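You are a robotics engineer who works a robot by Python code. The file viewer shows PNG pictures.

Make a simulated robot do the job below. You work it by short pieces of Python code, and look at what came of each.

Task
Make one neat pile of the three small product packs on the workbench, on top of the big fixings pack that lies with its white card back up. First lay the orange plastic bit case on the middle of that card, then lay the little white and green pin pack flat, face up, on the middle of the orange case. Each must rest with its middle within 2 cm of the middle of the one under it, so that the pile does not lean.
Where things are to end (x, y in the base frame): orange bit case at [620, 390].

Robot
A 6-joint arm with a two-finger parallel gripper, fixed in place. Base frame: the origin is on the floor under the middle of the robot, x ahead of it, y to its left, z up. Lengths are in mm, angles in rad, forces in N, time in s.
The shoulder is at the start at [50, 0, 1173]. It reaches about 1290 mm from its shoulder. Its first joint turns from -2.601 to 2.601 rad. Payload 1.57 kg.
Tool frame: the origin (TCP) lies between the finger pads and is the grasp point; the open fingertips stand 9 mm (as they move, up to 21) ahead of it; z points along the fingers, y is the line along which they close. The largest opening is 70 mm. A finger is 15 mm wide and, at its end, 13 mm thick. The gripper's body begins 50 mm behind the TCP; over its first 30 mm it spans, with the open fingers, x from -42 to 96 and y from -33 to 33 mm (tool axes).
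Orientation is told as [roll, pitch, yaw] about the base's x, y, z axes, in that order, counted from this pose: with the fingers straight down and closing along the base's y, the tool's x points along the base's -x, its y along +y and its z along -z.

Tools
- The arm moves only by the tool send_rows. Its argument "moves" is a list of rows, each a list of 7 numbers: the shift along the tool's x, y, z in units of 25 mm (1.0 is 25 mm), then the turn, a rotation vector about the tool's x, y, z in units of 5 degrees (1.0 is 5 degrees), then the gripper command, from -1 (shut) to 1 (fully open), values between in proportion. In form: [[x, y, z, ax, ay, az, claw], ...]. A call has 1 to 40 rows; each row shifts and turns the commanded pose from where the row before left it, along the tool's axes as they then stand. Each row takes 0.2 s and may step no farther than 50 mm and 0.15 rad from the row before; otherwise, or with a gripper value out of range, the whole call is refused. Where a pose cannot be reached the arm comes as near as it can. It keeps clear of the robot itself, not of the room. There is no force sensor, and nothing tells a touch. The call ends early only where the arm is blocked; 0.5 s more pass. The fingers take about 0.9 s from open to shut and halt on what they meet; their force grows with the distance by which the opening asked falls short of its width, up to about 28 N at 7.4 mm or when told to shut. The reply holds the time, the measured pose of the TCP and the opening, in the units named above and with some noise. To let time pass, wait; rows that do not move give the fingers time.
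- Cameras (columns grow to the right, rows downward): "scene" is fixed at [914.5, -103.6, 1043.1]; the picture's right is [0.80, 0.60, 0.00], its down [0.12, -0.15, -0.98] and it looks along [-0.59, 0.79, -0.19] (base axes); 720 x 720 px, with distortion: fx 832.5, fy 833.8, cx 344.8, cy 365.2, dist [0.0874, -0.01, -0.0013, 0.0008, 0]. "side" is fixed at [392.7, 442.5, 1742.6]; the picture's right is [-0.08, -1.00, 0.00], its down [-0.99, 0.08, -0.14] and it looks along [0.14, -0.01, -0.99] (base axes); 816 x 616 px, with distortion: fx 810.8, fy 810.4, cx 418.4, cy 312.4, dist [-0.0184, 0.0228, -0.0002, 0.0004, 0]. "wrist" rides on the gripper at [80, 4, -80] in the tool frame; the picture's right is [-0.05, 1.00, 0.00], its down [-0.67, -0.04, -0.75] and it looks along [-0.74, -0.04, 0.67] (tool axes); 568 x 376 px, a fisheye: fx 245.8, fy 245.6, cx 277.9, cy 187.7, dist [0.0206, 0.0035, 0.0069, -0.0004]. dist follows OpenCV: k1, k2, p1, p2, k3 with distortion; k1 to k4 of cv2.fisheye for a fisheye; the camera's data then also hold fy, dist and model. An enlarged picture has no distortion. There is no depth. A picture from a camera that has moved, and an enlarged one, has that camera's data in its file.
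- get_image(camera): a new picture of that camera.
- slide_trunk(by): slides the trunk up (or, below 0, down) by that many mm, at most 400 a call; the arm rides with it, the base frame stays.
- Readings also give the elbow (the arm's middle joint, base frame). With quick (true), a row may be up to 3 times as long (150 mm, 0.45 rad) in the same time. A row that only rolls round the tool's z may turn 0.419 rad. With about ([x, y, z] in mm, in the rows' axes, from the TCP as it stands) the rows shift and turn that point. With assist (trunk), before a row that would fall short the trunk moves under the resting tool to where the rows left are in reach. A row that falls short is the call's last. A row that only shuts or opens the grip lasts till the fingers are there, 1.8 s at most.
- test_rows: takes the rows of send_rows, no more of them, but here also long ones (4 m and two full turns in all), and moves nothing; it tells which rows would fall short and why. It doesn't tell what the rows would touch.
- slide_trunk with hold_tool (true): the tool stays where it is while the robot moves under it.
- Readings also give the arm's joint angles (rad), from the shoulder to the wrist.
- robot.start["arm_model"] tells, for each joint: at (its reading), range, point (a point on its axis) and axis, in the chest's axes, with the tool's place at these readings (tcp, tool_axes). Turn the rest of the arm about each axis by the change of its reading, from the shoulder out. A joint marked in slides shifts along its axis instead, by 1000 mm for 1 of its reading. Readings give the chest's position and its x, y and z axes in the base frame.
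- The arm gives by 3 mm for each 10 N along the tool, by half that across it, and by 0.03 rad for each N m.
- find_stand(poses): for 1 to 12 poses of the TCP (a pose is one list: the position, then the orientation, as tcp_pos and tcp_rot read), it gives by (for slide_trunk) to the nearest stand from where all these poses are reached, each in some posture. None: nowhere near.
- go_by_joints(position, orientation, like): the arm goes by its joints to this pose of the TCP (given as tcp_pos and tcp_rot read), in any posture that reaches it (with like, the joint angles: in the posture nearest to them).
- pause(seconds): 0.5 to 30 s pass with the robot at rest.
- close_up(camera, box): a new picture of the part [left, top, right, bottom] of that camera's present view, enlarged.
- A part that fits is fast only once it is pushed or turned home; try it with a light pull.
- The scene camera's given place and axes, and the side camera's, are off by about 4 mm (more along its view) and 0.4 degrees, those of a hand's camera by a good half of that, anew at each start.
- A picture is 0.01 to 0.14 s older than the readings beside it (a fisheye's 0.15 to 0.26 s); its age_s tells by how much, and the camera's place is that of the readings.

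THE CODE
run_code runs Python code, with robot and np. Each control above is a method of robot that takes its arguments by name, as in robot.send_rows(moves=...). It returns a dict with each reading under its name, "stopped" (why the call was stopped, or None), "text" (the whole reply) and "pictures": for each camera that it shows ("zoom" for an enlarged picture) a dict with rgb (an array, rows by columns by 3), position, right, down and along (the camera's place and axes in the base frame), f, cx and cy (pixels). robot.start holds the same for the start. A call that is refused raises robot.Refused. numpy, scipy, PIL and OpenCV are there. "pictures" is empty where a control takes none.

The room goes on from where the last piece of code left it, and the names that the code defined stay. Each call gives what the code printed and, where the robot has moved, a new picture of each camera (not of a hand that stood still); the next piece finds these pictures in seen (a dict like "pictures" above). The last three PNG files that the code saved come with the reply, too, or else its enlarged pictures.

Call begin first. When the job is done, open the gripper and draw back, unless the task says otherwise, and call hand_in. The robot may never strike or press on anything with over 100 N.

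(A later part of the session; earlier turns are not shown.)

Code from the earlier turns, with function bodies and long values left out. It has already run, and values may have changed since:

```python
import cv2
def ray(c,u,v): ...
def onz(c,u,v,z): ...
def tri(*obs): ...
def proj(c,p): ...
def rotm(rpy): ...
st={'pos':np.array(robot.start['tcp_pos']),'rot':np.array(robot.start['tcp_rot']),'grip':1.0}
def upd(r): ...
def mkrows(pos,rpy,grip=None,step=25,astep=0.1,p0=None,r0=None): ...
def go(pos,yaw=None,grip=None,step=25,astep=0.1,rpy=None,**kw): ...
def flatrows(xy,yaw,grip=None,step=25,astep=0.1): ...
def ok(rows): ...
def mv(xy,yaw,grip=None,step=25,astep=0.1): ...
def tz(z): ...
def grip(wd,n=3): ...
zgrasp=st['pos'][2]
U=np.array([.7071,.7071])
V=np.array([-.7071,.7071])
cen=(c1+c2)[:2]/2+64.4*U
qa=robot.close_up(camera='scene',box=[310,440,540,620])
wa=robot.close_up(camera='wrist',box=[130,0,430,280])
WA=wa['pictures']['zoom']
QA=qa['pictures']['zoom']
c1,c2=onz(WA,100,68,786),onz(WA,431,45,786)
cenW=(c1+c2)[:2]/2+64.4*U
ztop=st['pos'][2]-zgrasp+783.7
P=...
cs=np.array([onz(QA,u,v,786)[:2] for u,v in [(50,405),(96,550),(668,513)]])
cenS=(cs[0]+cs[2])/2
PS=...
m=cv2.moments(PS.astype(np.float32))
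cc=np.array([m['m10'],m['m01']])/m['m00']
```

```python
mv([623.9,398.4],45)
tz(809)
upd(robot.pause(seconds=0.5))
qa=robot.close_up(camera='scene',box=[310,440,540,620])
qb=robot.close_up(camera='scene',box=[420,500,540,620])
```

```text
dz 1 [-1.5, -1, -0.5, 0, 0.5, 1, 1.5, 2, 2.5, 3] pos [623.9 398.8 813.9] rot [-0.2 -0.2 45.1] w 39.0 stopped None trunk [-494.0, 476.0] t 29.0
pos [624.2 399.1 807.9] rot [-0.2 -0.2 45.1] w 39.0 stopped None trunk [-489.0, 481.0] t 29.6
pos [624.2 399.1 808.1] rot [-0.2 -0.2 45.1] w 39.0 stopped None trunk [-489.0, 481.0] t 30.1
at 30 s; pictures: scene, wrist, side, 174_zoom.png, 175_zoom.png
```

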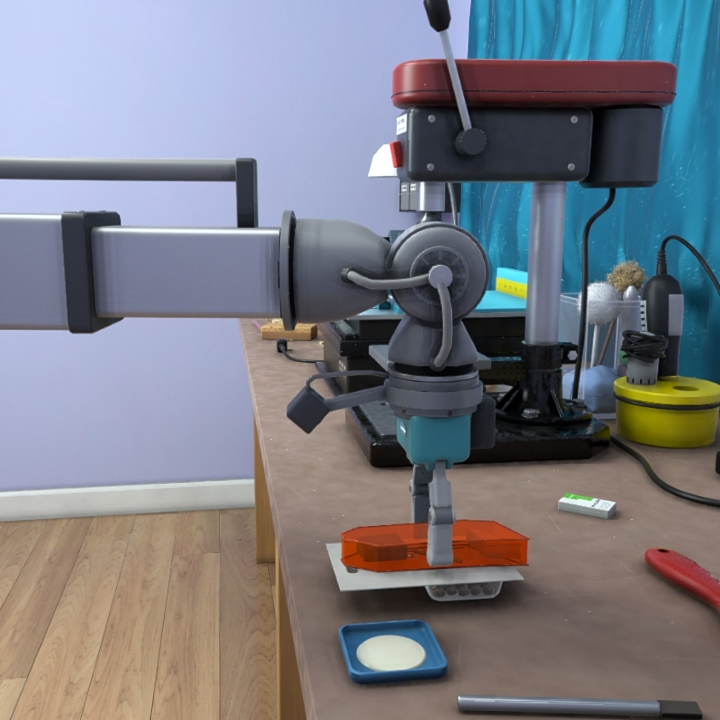

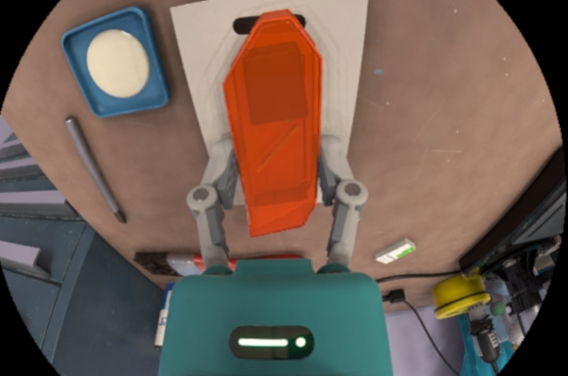

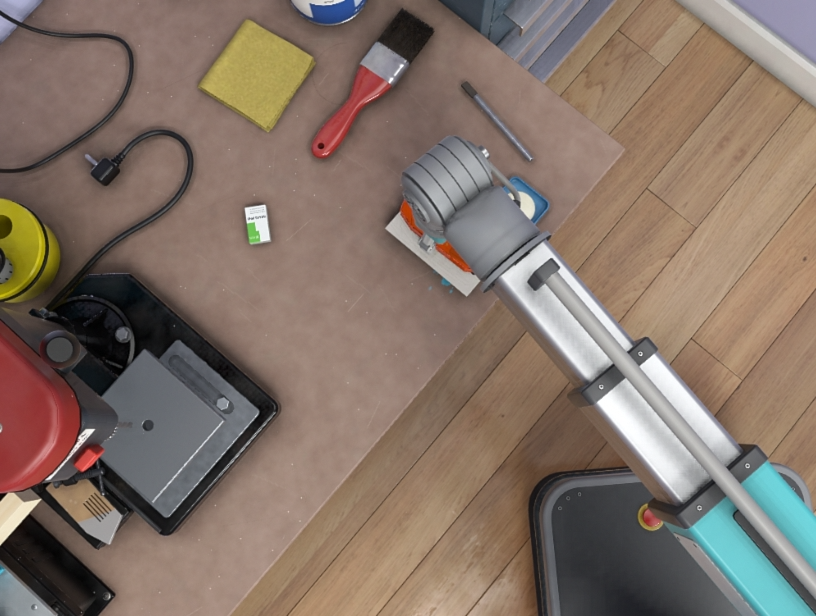

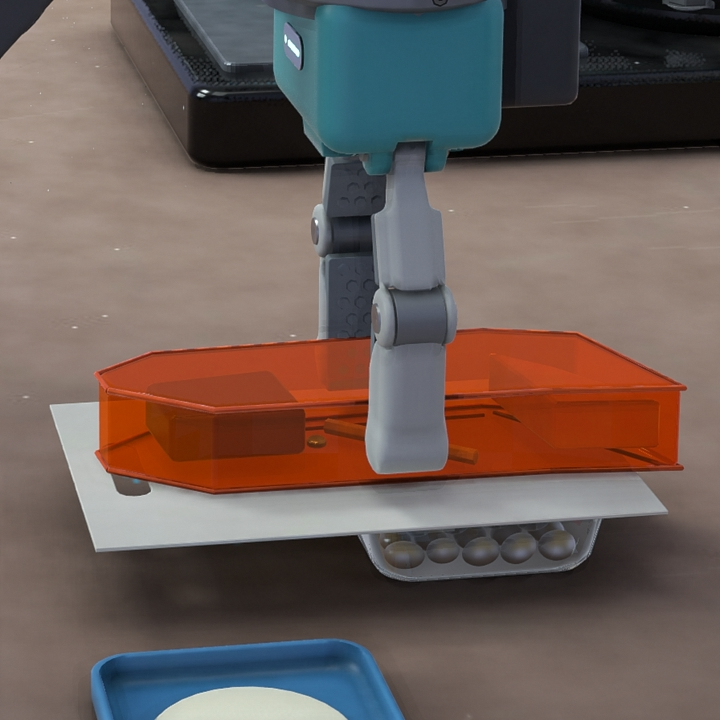

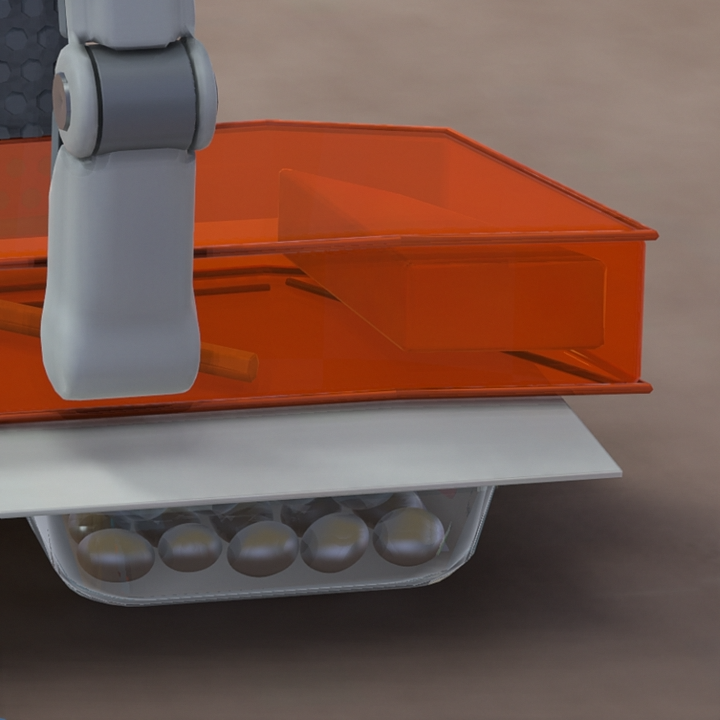

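```python
grip(37,2)
grip(43,3)
grip(58,3)
upd(robot.pause(seconds=0.7))
qa=robot.close_up(camera='scene',box=[310,440,540,620])
qb=robot.close_up(camera='scene',box=[420,500,540,620])
```

```text
pos [624.2 399.1 808.1] rot [-0.2 -0.2 45.1] w 39.0 stopped None trunk [-489.0, 481.0] t 30.7
pos [624.3 399.2 808.1] rot [-0.2 -0.2 45.1] w 42.6 stopped None trunk [-489.0, 481.0] t 31.7
pos [624.4 399.3 808.1] rot [-0.2 -0.2 45.1] w 57.6 stopped None trunk [-489.0, 481.0] t 32.9
pos [624.4 399.3 808.1] rot [-0.2 -0.2 45.1] w 57.6 stopped None trunk [-489.0, 481.0] t 33.6
at 34 s; pictures: scene, wrist, side, 181_zoom.png, 182_zoom.png
```

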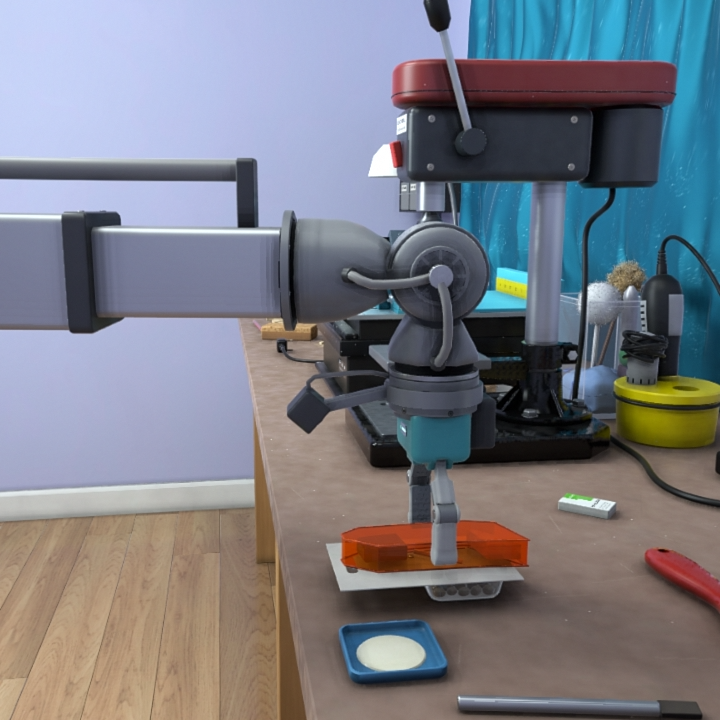

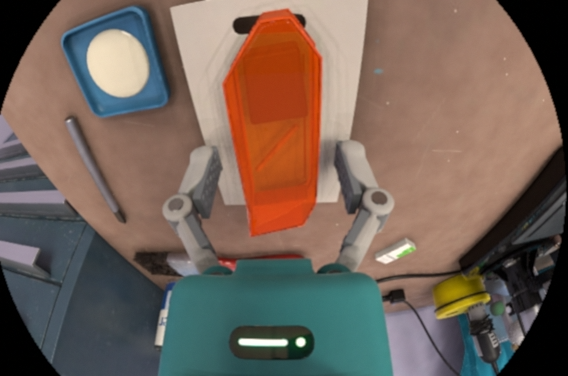

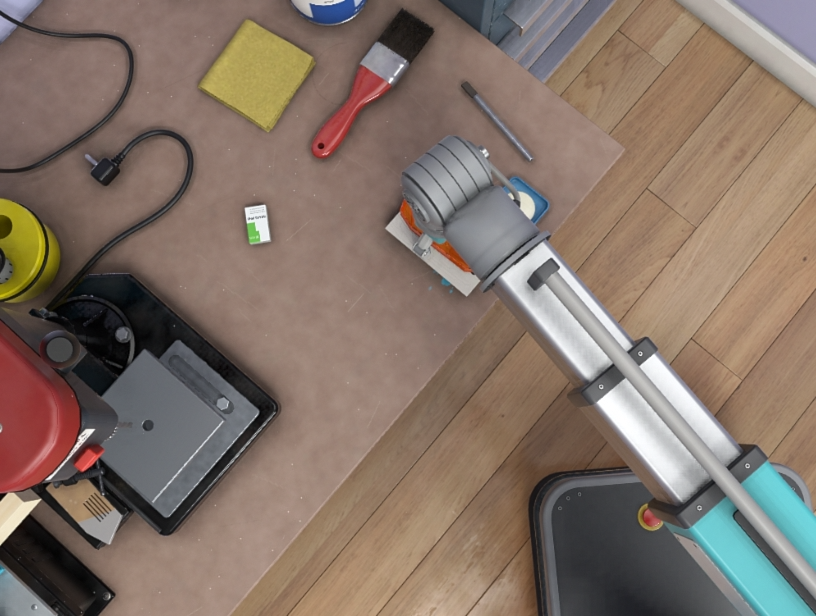

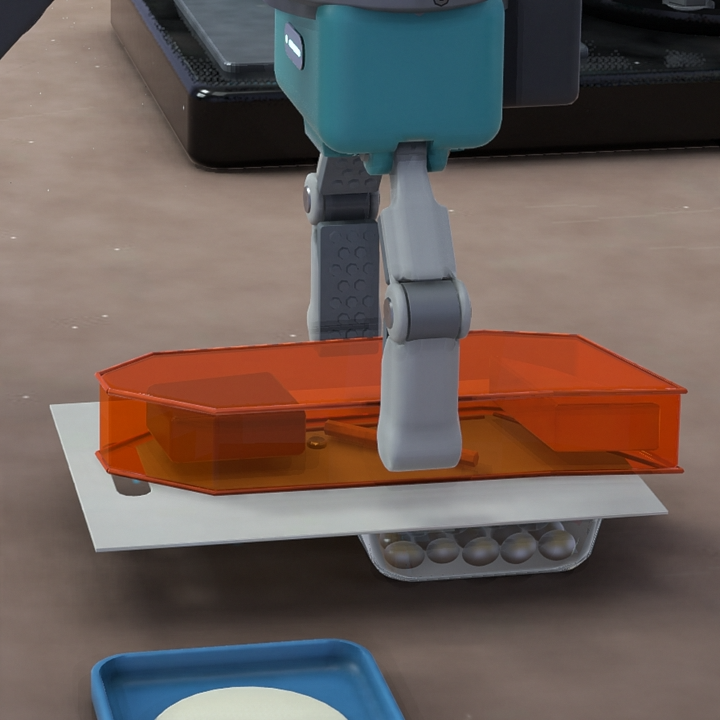

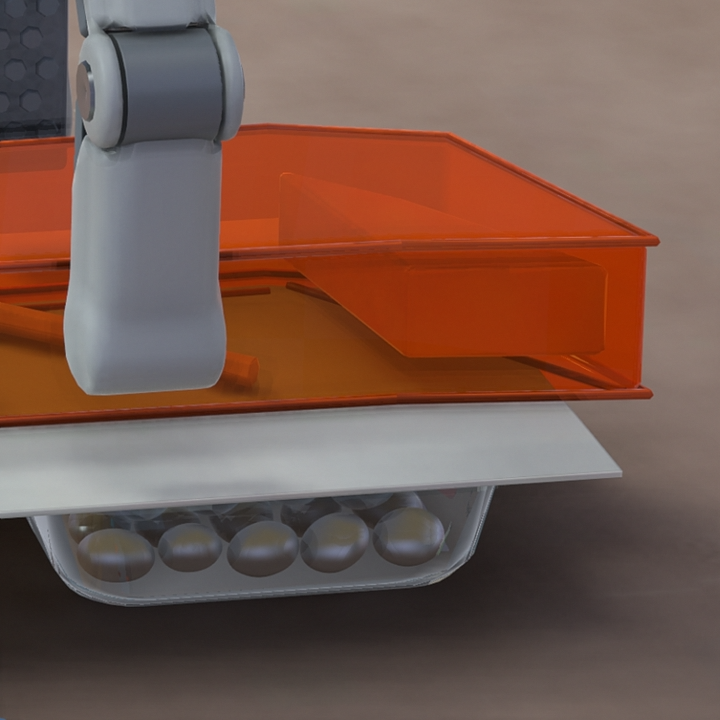

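```python
tz(870)
mv([657,623.4],4.3,step=20)
tz(830)
upd(robot.pause(seconds=0.6))
da=robot.close_up(camera='side',box=[365,160,535,310])
wa=robot.close_up(camera='wrist',box=[180,20,380,200])
qa=robot.close_up(camera='scene',box=[520,410,650,540])
```

```text
pos [623.7 397.8 870. ] rot [-0.2 -0.2 45.1] w 57.6 stopped None trunk [-551.0, 419.0] t 34.9
dz 0 [-1.5, -1, -0.5, 0, 0.5, 1, 1.5] pos [656.4 624.8 870.3] rot [-0.2 -0.1  4.2] w 57.6 stopped None trunk [-551.0, 419.0] t 37.9
pos [656.1 625.3 829.5] rot [-0.2 -0.2  4.4] w 57.6 stopped None trunk [-511.0, 459.0] t 38.8
pos [656.5 624.8 830.5] rot [-0.2 -0.2  4.4] w 57.6 stopped None trunk [-511.0, 459.0] t 39.4
at 39 s; pictures: scene, wrist, side, 198_zoom.png, 199_zoom.png, 200_zoom.png
```

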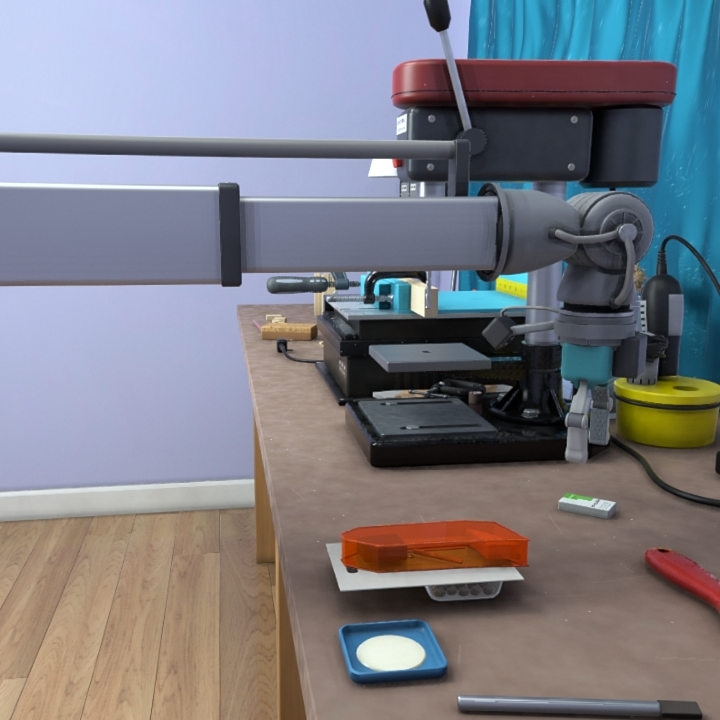

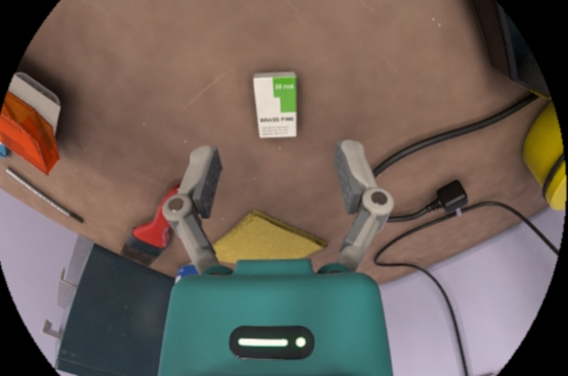

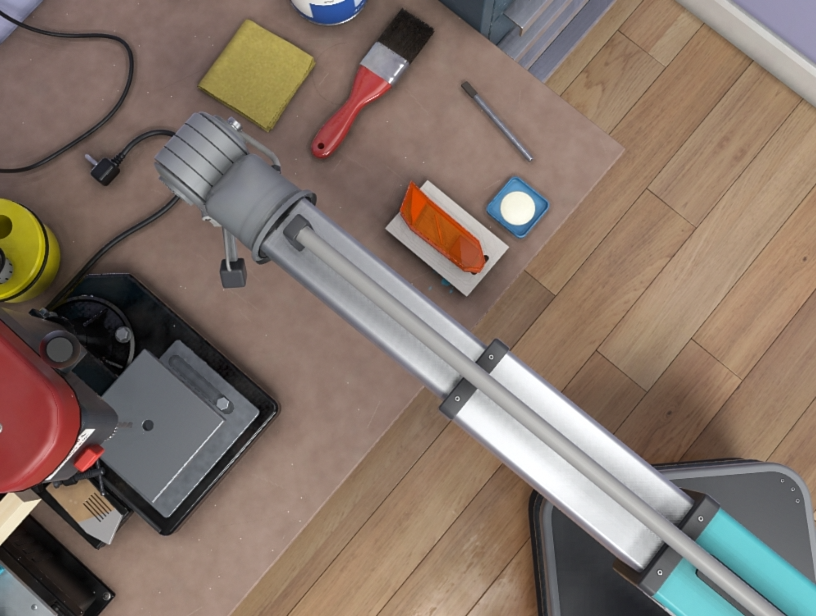

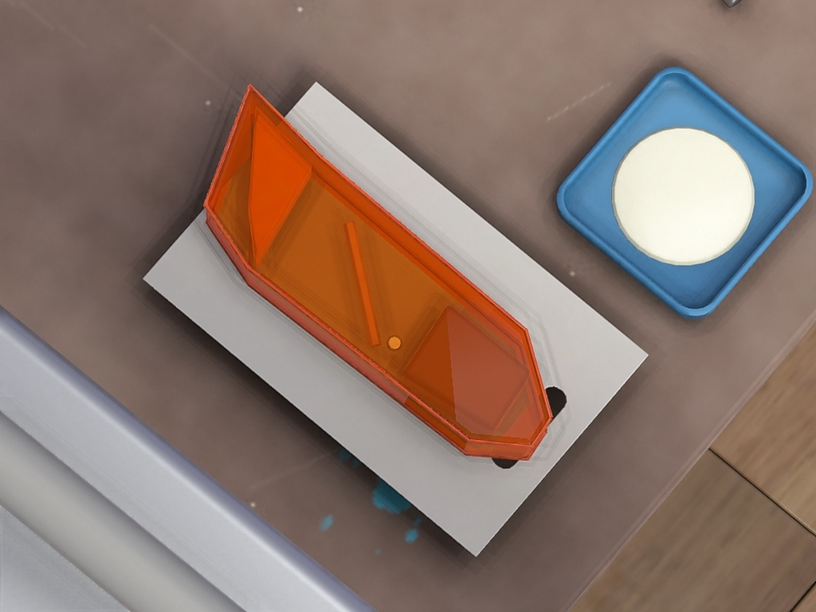

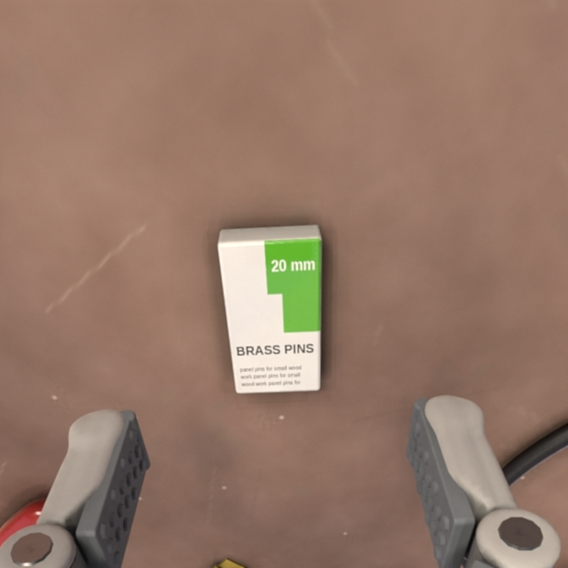

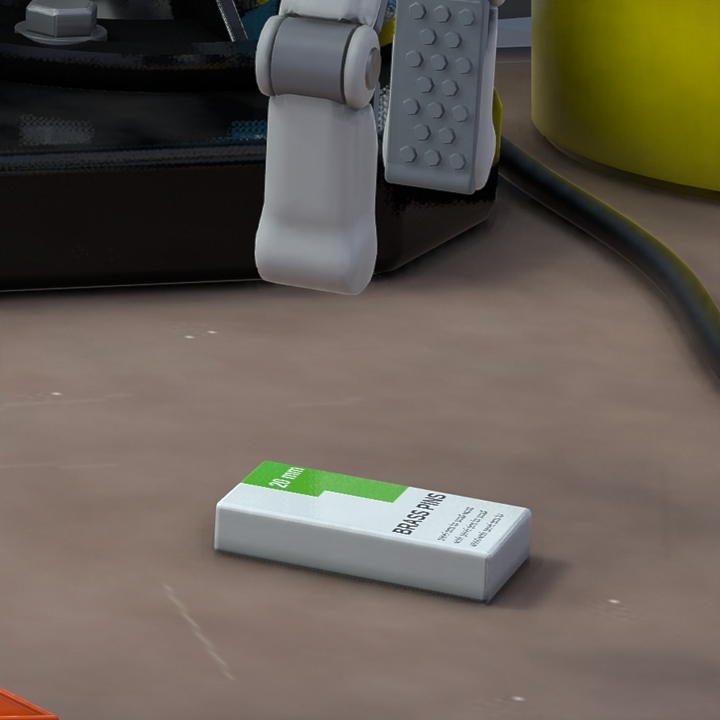

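```python
WA=wa['pictures']['zoom'];DA=da['pictures']['zoom']
cs=np.array([onz(DA,u,v,786)[:2] for u,v in [(316,82),(143,279),(477,556),(648,355)]]);cenD=cs.mean(0);print('card',cenD)
PD=np.array([onz(DA,u,v,806.5)[:2] for u,v in [(204,206),(246,269),(468,440),(532,444),(552,417),(527,328),(321,154),(250,85)]])
m=cv2.moments(PD.astype(np.float32));ccD=np.array([m['m10'],m['m01']])/m['m00'];print('case centroid',ccD,(ccD-cenD)@U,(ccD-cenD)@V, cv2.minAreaRect(PD.astype(np.float32)))
print(PD@U-cenD@U,PD@V-cenD@V)
for zt in (772.3,769.3):
    pp=np.array([onz(WA,u,v,zt)[:2] for u,v in [(218,243),(321,237),(320,390),(236,393)]]);print(zt,pp,pp.mean(0),[np.linalg.norm(pp[i]-pp[i-1]) for i in range(4)],np.degrees(np.arctan2(*((pp[2]+pp[3]-pp[0]-pp[1]))[::-1])))
```

```text
card [618.  389.7]
case centroid [624.4 396.5] 9.34493638793374 0.28367897230682093 ((623.3756103515625, 397.2415771484375), (132.36700439453125, 41.742149353027344), 43.181697845458984)
[ 61.2  39.6 -42.  -56.9 -56.2 -33.9  45.3  74.7] [ 15.1  21.5  18.5   7.4  -2.4 -18.  -19.  -21.4]
772.3 [[636.1 609.9]
 [634.1 634.8]
 [678.8 638.1]
 [680.5 612.8]] [657.4 623.9] [np.float64(44.51215323093851), np.float64(24.99430464199438), np.float64(44.81700272015943), np.float64(25.372345923672388)] 4.03596798668618
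769.3 [[637.4 609.6]
 [635.3 635. ]
 [681.  638.4]
 [682.7 612.6]] [659.1 623.9] [np.float64(45.47770970015634), np.float64(25.536480447677608), np.float64(45.789171976562045), np.float64(25.922722190997174)] 4.035967986686139
at 39 s; pictures: none, as the robot has not moved
```

```python
mv([657.6,623.9],4.1,grip=40/35-1)
grip(40,2)
tz(795)
upd(robot.pause(seconds=0.5))
tz(785.8)
upd(robot.pause(seconds=0.5))
wa=robot.close_up(camera='wrist',box=[180,60,380,240])
qa=robot.close_up(camera='scene',box=[525,430,645,550])
```

```text
dz 1 [-1.5, -1, -0.5, 0, 0.5, 1, 1.5, 2, 2.5, 3] pos [657.  623.1 830.7] rot [-0.1  0.1  3.8] w 39.7 stopped None trunk [-511.0, 459.0] t 40.4
pos [657.  623.1 830.7] rot [-0.1  0.1  3.8] w 39.7 stopped None trunk [-511.0, 459.0] t 41.0
pos [657.7 623.1 793.5] rot [-0.1 -0.1  3.8] w 39.7 stopped None trunk [-475.0, 495.0] t 42.0
pos [657.7 623.1 793.5] rot [-0.1  0.1  3.8] w 39.7 stopped None trunk [-475.0, 495.0] t 42.5
pos [657.1 624.4 785.6] rot [-0.1  0.1  3.8] w 39.7 stopped None trunk [-468.0, 502.0] t 43.2
pos [657.1 624.4 786. ] rot [-0.1  0.1  3.8] w 39.7 stopped None trunk [-468.0, 502.0] t 43.7
at 44 s; pictures: scene, wrist, side, 218_zoom.png, 219_zoom.png
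```

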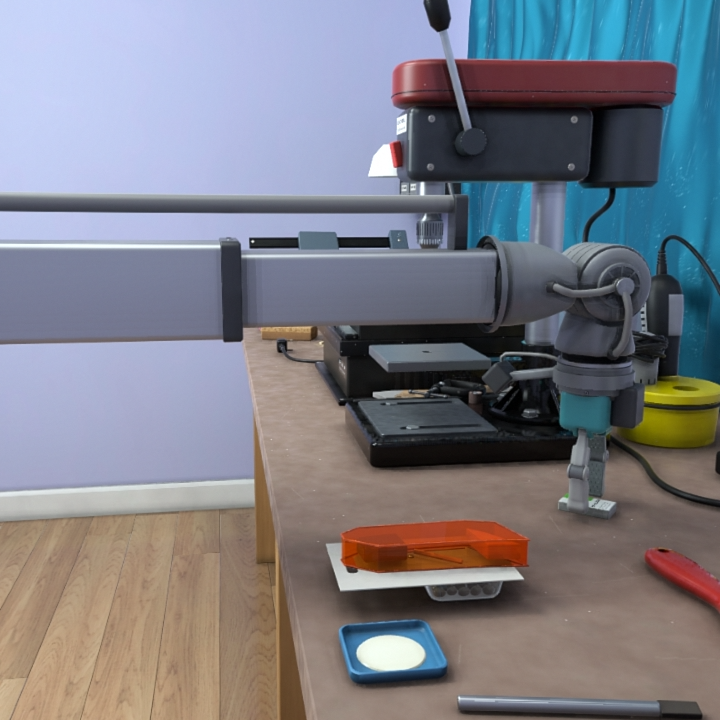

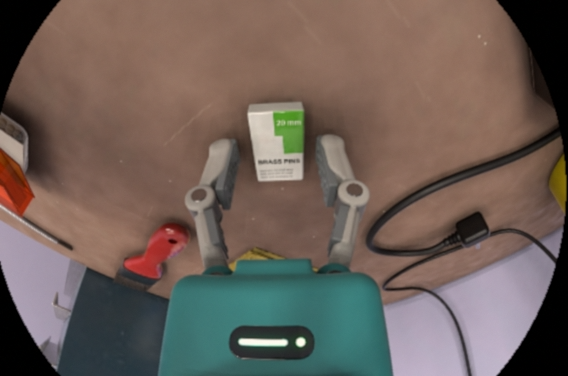

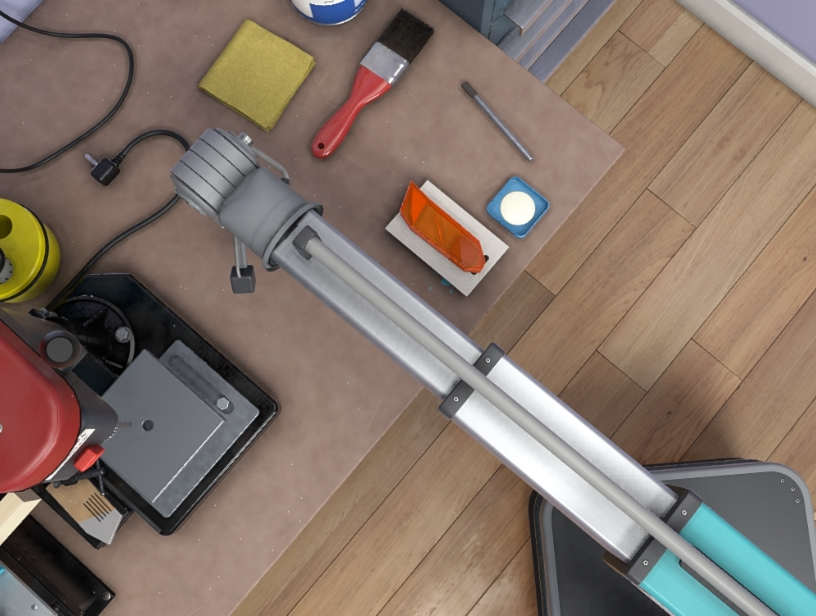

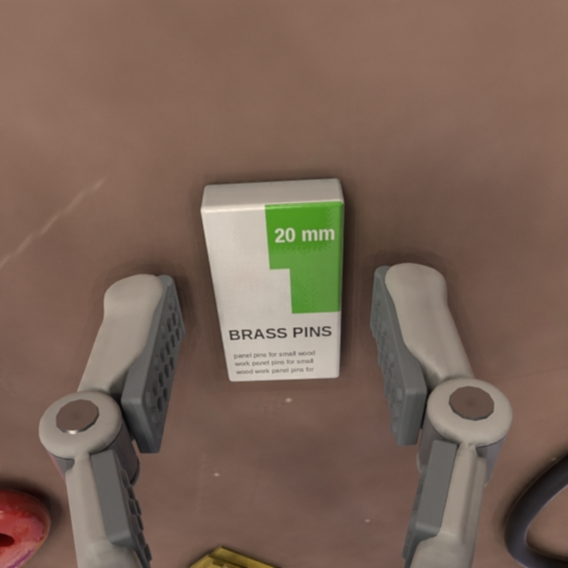

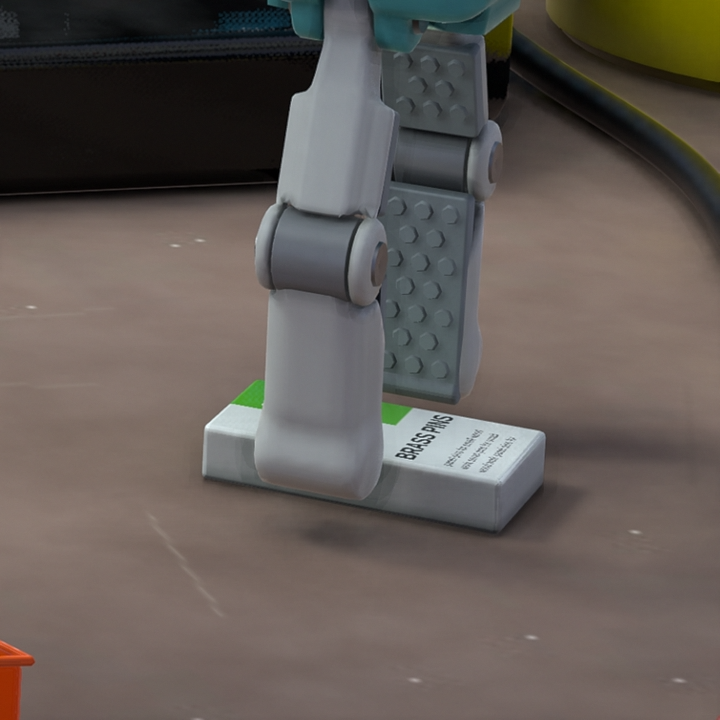

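```python
upd(robot.slide_trunk(by=-2.0))
grip(30,3)
upd(robot.pause(seconds=0.5))
wa=robot.close_up(camera='wrist',box=[180,60,380,240])
qa=robot.close_up(camera='scene',box=[525,430,645,550])
```

```text
pos [658.7 624.1 784.3] rot [-0.1  0.1  3.8] w 39.7 stopped None trunk [-466.0, 504.0] t 44.4
pos [658.8 624.1 784.4] rot [-0.1  0.1  3.8] w 29.4 stopped None trunk [-466.0, 504.0] t 45.6
pos [658.7 624.1 784.4] rot [-0.1  0.1  3.8] w 29.4 stopped None trunk [-466.0, 504.0] t 46.1
at 46 s; pictures: scene, wrist, side, 224_zoom.png, 225_zoom.png
```

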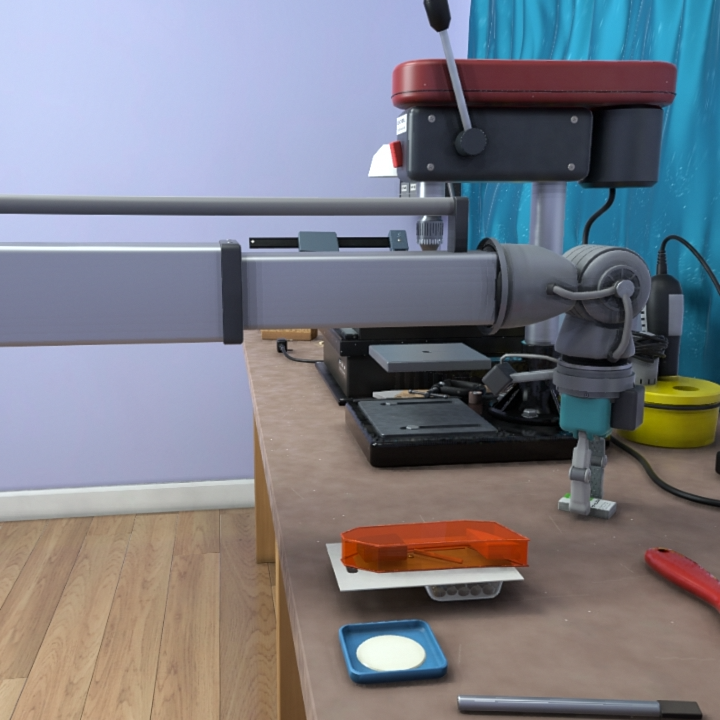

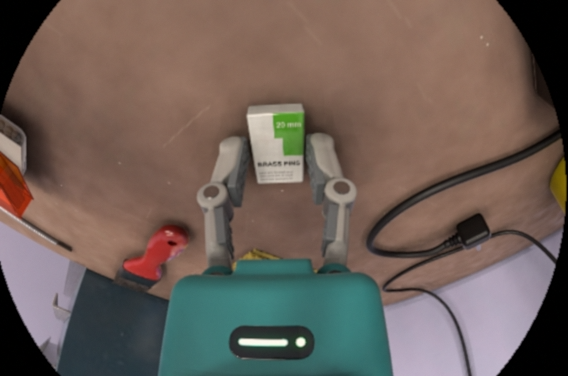

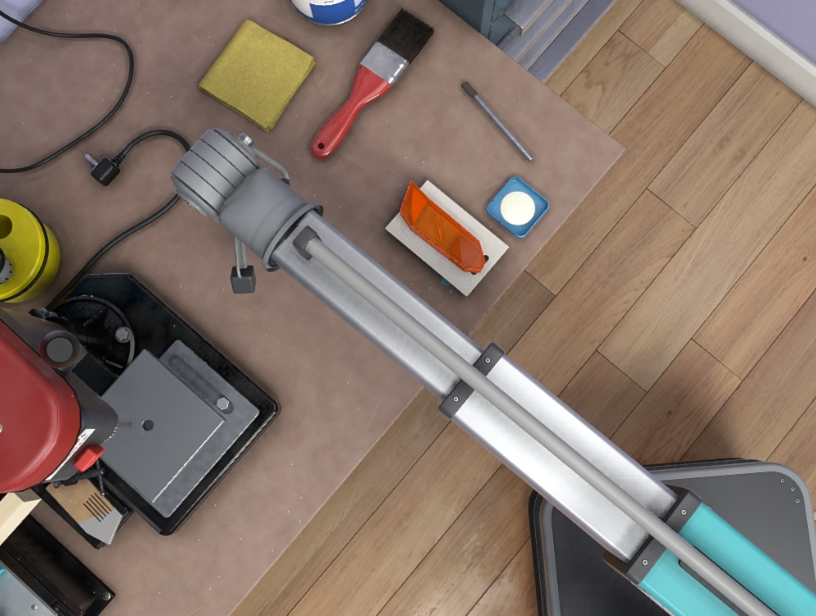

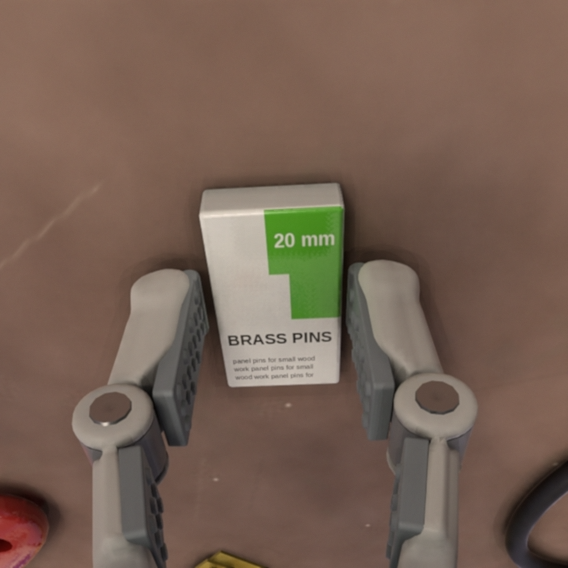

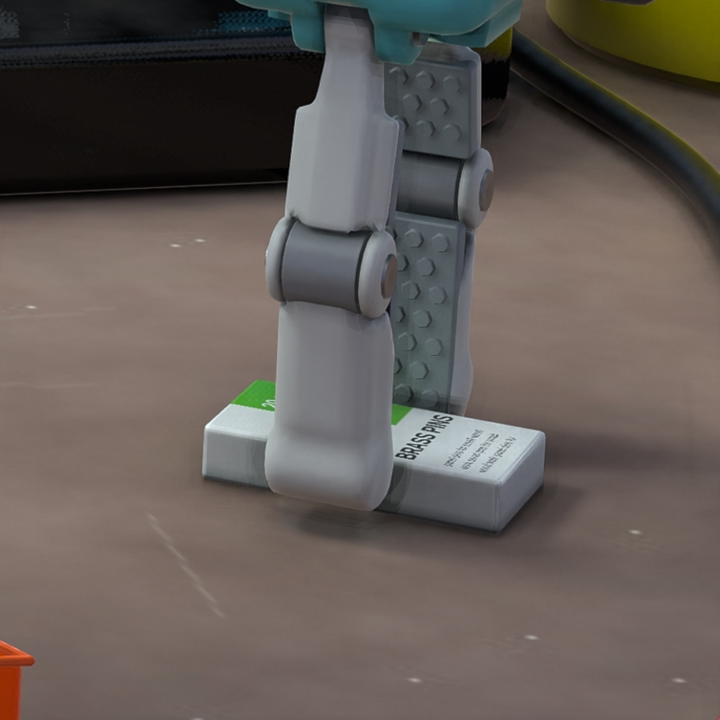

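```python
grip(21,4)
upd(robot.pause(seconds=0.5))
zg2=st['pos'][2]; trunk_g2=st['last']['chest position'][2]
qa=robot.close_up(camera='scene',box=[525,430,645,550])
tz(800)
upd(robot.pause(seconds=0.5))
wa=robot.close_up(camera='wrist',box=[180,60,380,240])
qb=robot.close_up(camera='scene',box=[525,430,645,550])
```

```text
pos [658.8 624.2 784.5] rot [-0.1  0.1  3.8] w 25.9 stopped None trunk [-466.0, 504.0] t 47.5
pos [658.8 624.2 784.5] rot [-0.1  0.1  3.8] w 25.9 stopped None trunk [-466.0, 504.0] t 48.0
pos [657.2 624.7 800.7] rot [-0.1  0.1  3.8] w 25.9 stopped None trunk [-481.0, 489.0] t 49.0
pos [657.3 624.8 800.6] rot [-0.1  0.1  3.8] w 25.9 stopped None trunk [-481.0, 489.0] t 49.5
at 49 s; pictures: scene, wrist, side, 229_zoom.png, 232_zoom.png, 233_zoom.png
```

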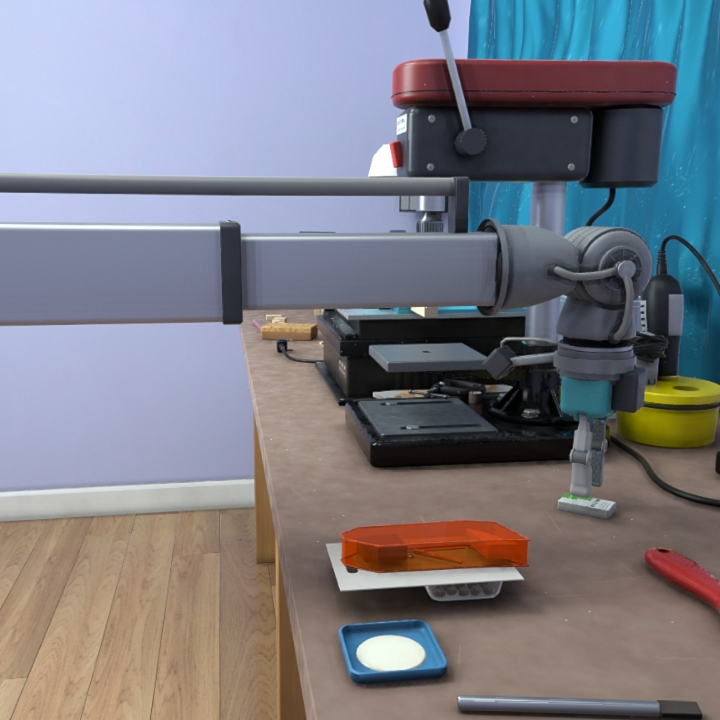

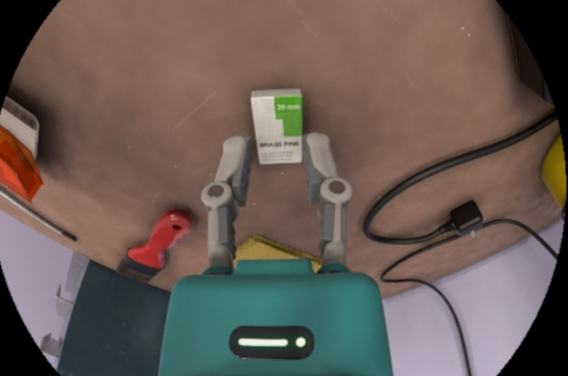

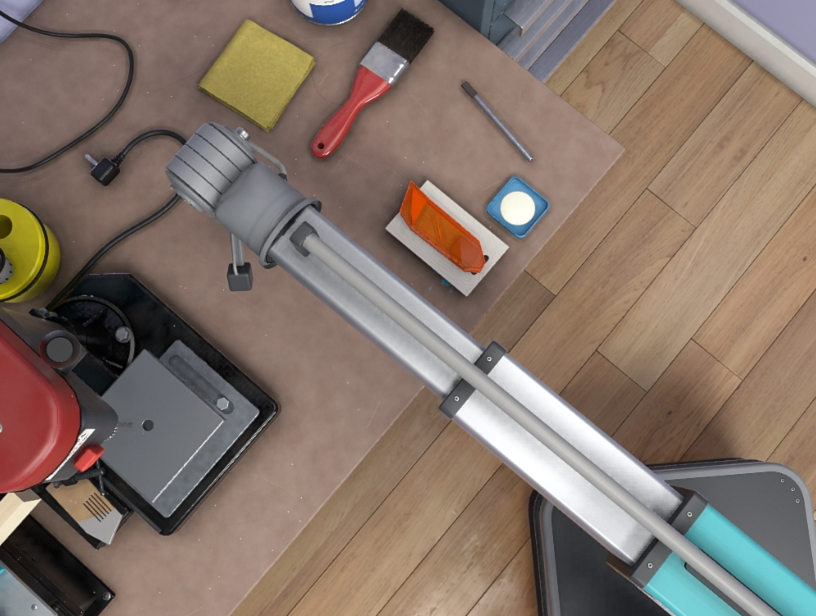

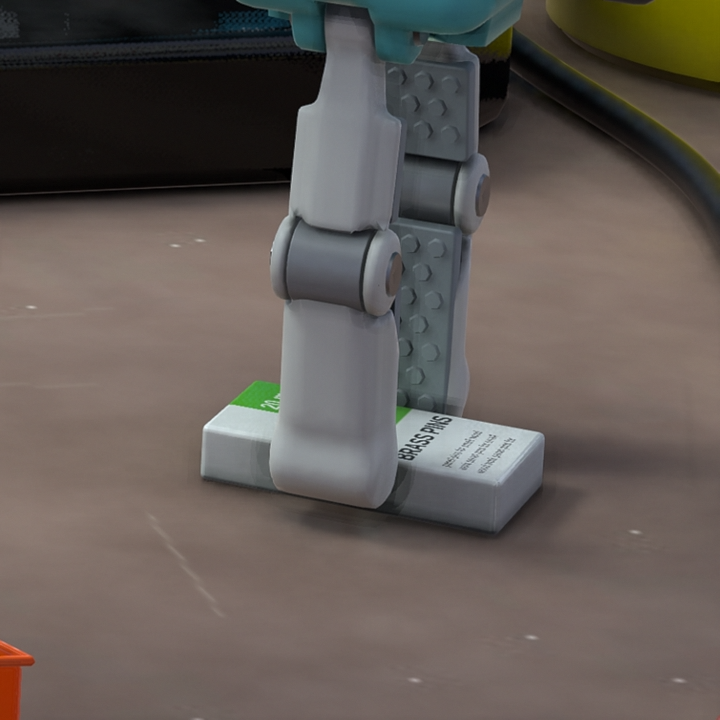

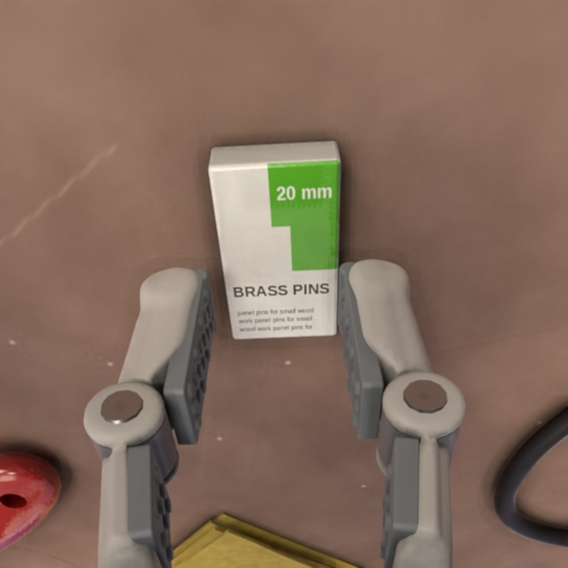

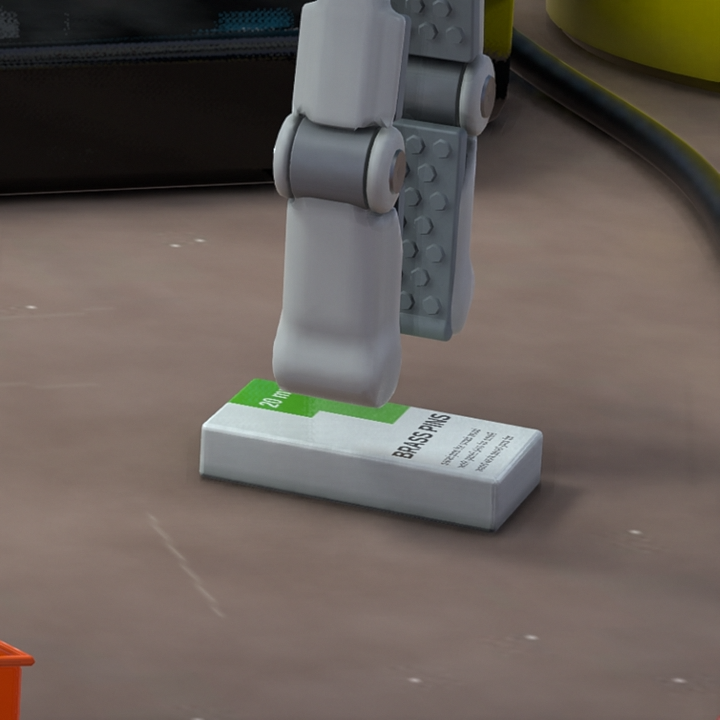

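```python
upd(robot.pause(seconds=1.0))
r=grip(21,3);print(r['text'])
r=grip(15,3)
qb=robot.close_up(camera='scene',box=[525,430,645,550])
r=grip(36,3)
```

```text
pos [657.3 624.8 800.6] rot [-0.1  0.1  3.8] w 21.3 stopped None trunk [-481.0, 489.0] t 50.5
pos [657.3 624.8 800.6] rot [-0.1  0.1  3.8] w 21.3 stopped None trunk [-481.0, 489.0] t 51.1
clock: 51.1
tcp_pos: [657.3, 624.8, 800.6]
tcp_rot: [-0.001, 0.001, 0.067]
gripper_width: 21.3
joint angles: [-0.799, 0.0, 0.195, 0.195, -0.002, -1.573, 0.731]
elbow: [587.9, 553.6, 987.6]
joints allow a turn about the tool's z of: [2.269, -3.665]
trunk travel left (down, up): [-481.0, 489.0]
chest position: [-0.5, -0.5, 985.9]
chest axes: [[1.0, 0.0, -0.0001], [0.0, 1.0, -0.0001], [0.0001, 0.0001, 1.0]]
pos [657.3 624.8 800.6] rot [-0.2  0.1  3.8] w 15.4 stopped None trunk [-481.0, 489.0] t 52.1
pos [657.4 624.9 800.6] rot [-0.2  0.1  3.8] w 36.0 stopped None trunk [-481.0, 489.0] t 53.3
at 53 s; pictures: scene, wrist, side, 238_zoom.png
```

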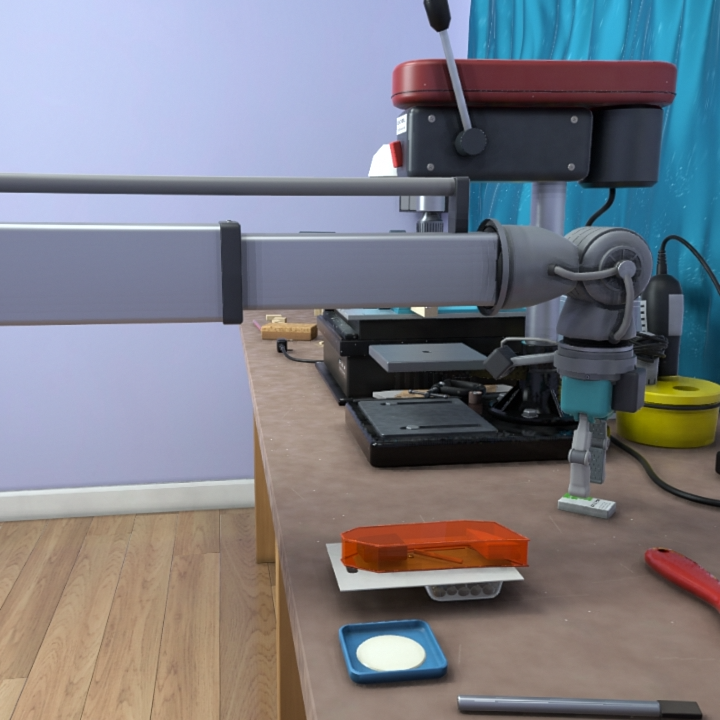

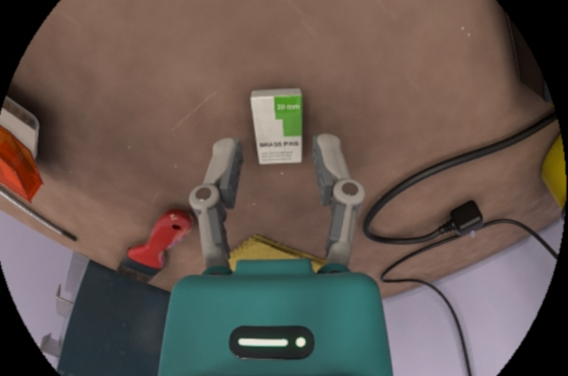

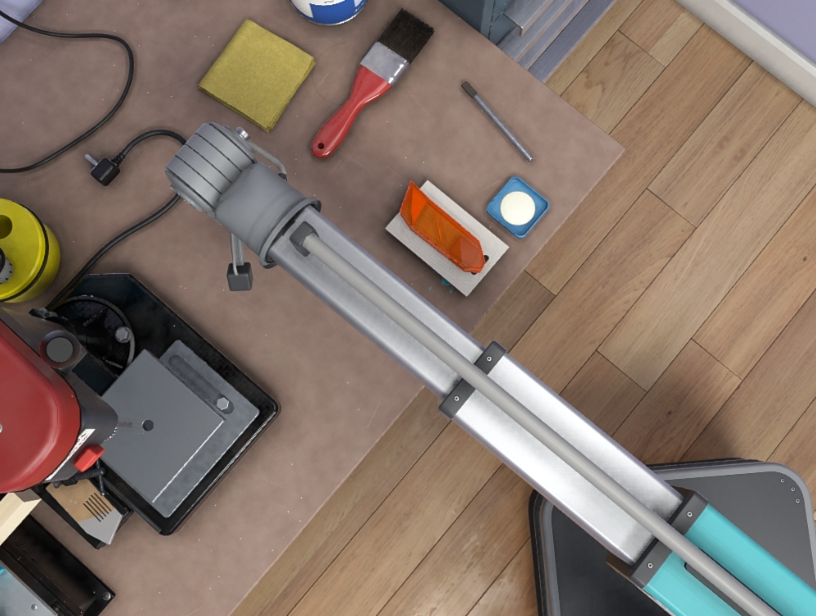

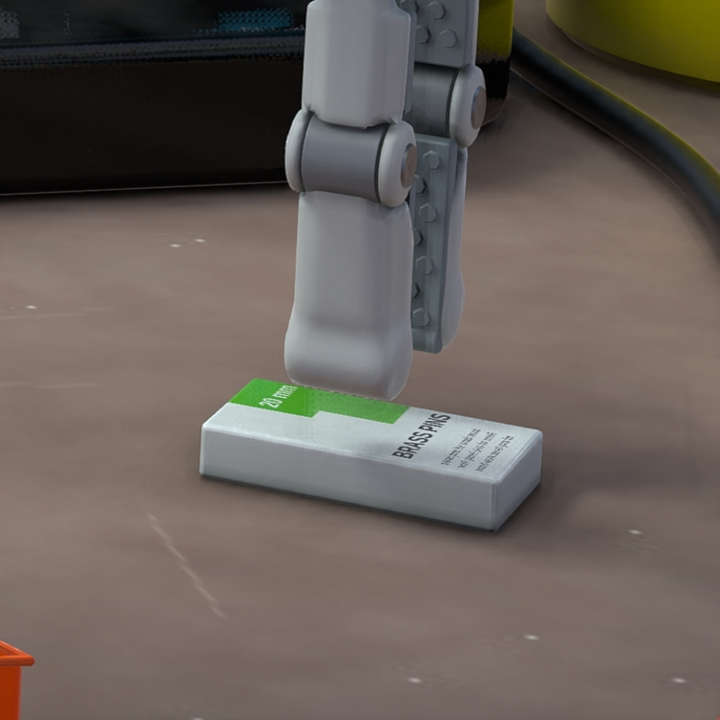

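```python
tz(790)
upd(robot.pause(seconds=0.5))
upd(robot.slide_trunk(by=float(783.5-st['pos'][2])))
upd(robot.pause(seconds=0.5))
qa=robot.close_up(camera='scene',box=[525,430,645,550])
grip(29,2)
grip(17,4)
upd(robot.pause(seconds=1.0))
qb=robot.close_up(camera='scene',box=[525,430,645,550])
wa=robot.close_up(camera='wrist',box=[220,90,340,210])
```

```text
pos [658.5 623.5 789.4] rot [-0.2  0.1  3.8] w 36.0 stopped None trunk [-470.0, 500.0] t 54.0
pos [658.4 623.6 789.8] rot [-0.2  0.1  3.8] w 36.0 stopped None trunk [-470.0, 500.0] t 54.5
pos [658.4 624.8 782.8] rot [-0.2  0.1  3.8] w 36.0 stopped None trunk [-464.0, 506.0] t 55.1
pos [658.4 624.8 783.2] rot [-0.2  0.1  3.8] w 36.0 stopped None trunk [-464.0, 506.0] t 55.6
pos [658.4 624.8 783.2] rot [-0.2  0.1  3.8] w 29.3 stopped None trunk [-464.0, 506.0] t 56.4
pos [658.4 624.8 783.3] rot [-0.1  0.1  3.8] w 26.0 stopped None trunk [-464.0, 506.0] t 57.8
pos [658.4 624.8 783.3] rot [-0.1  0.1  3.8] w 26.0 stopped None trunk [-464.0, 506.0] t 58.8
at 59 s; pictures: scene, wrist, side, 245_zoom.png, 249_zoom.png, 250_zoom.png
```

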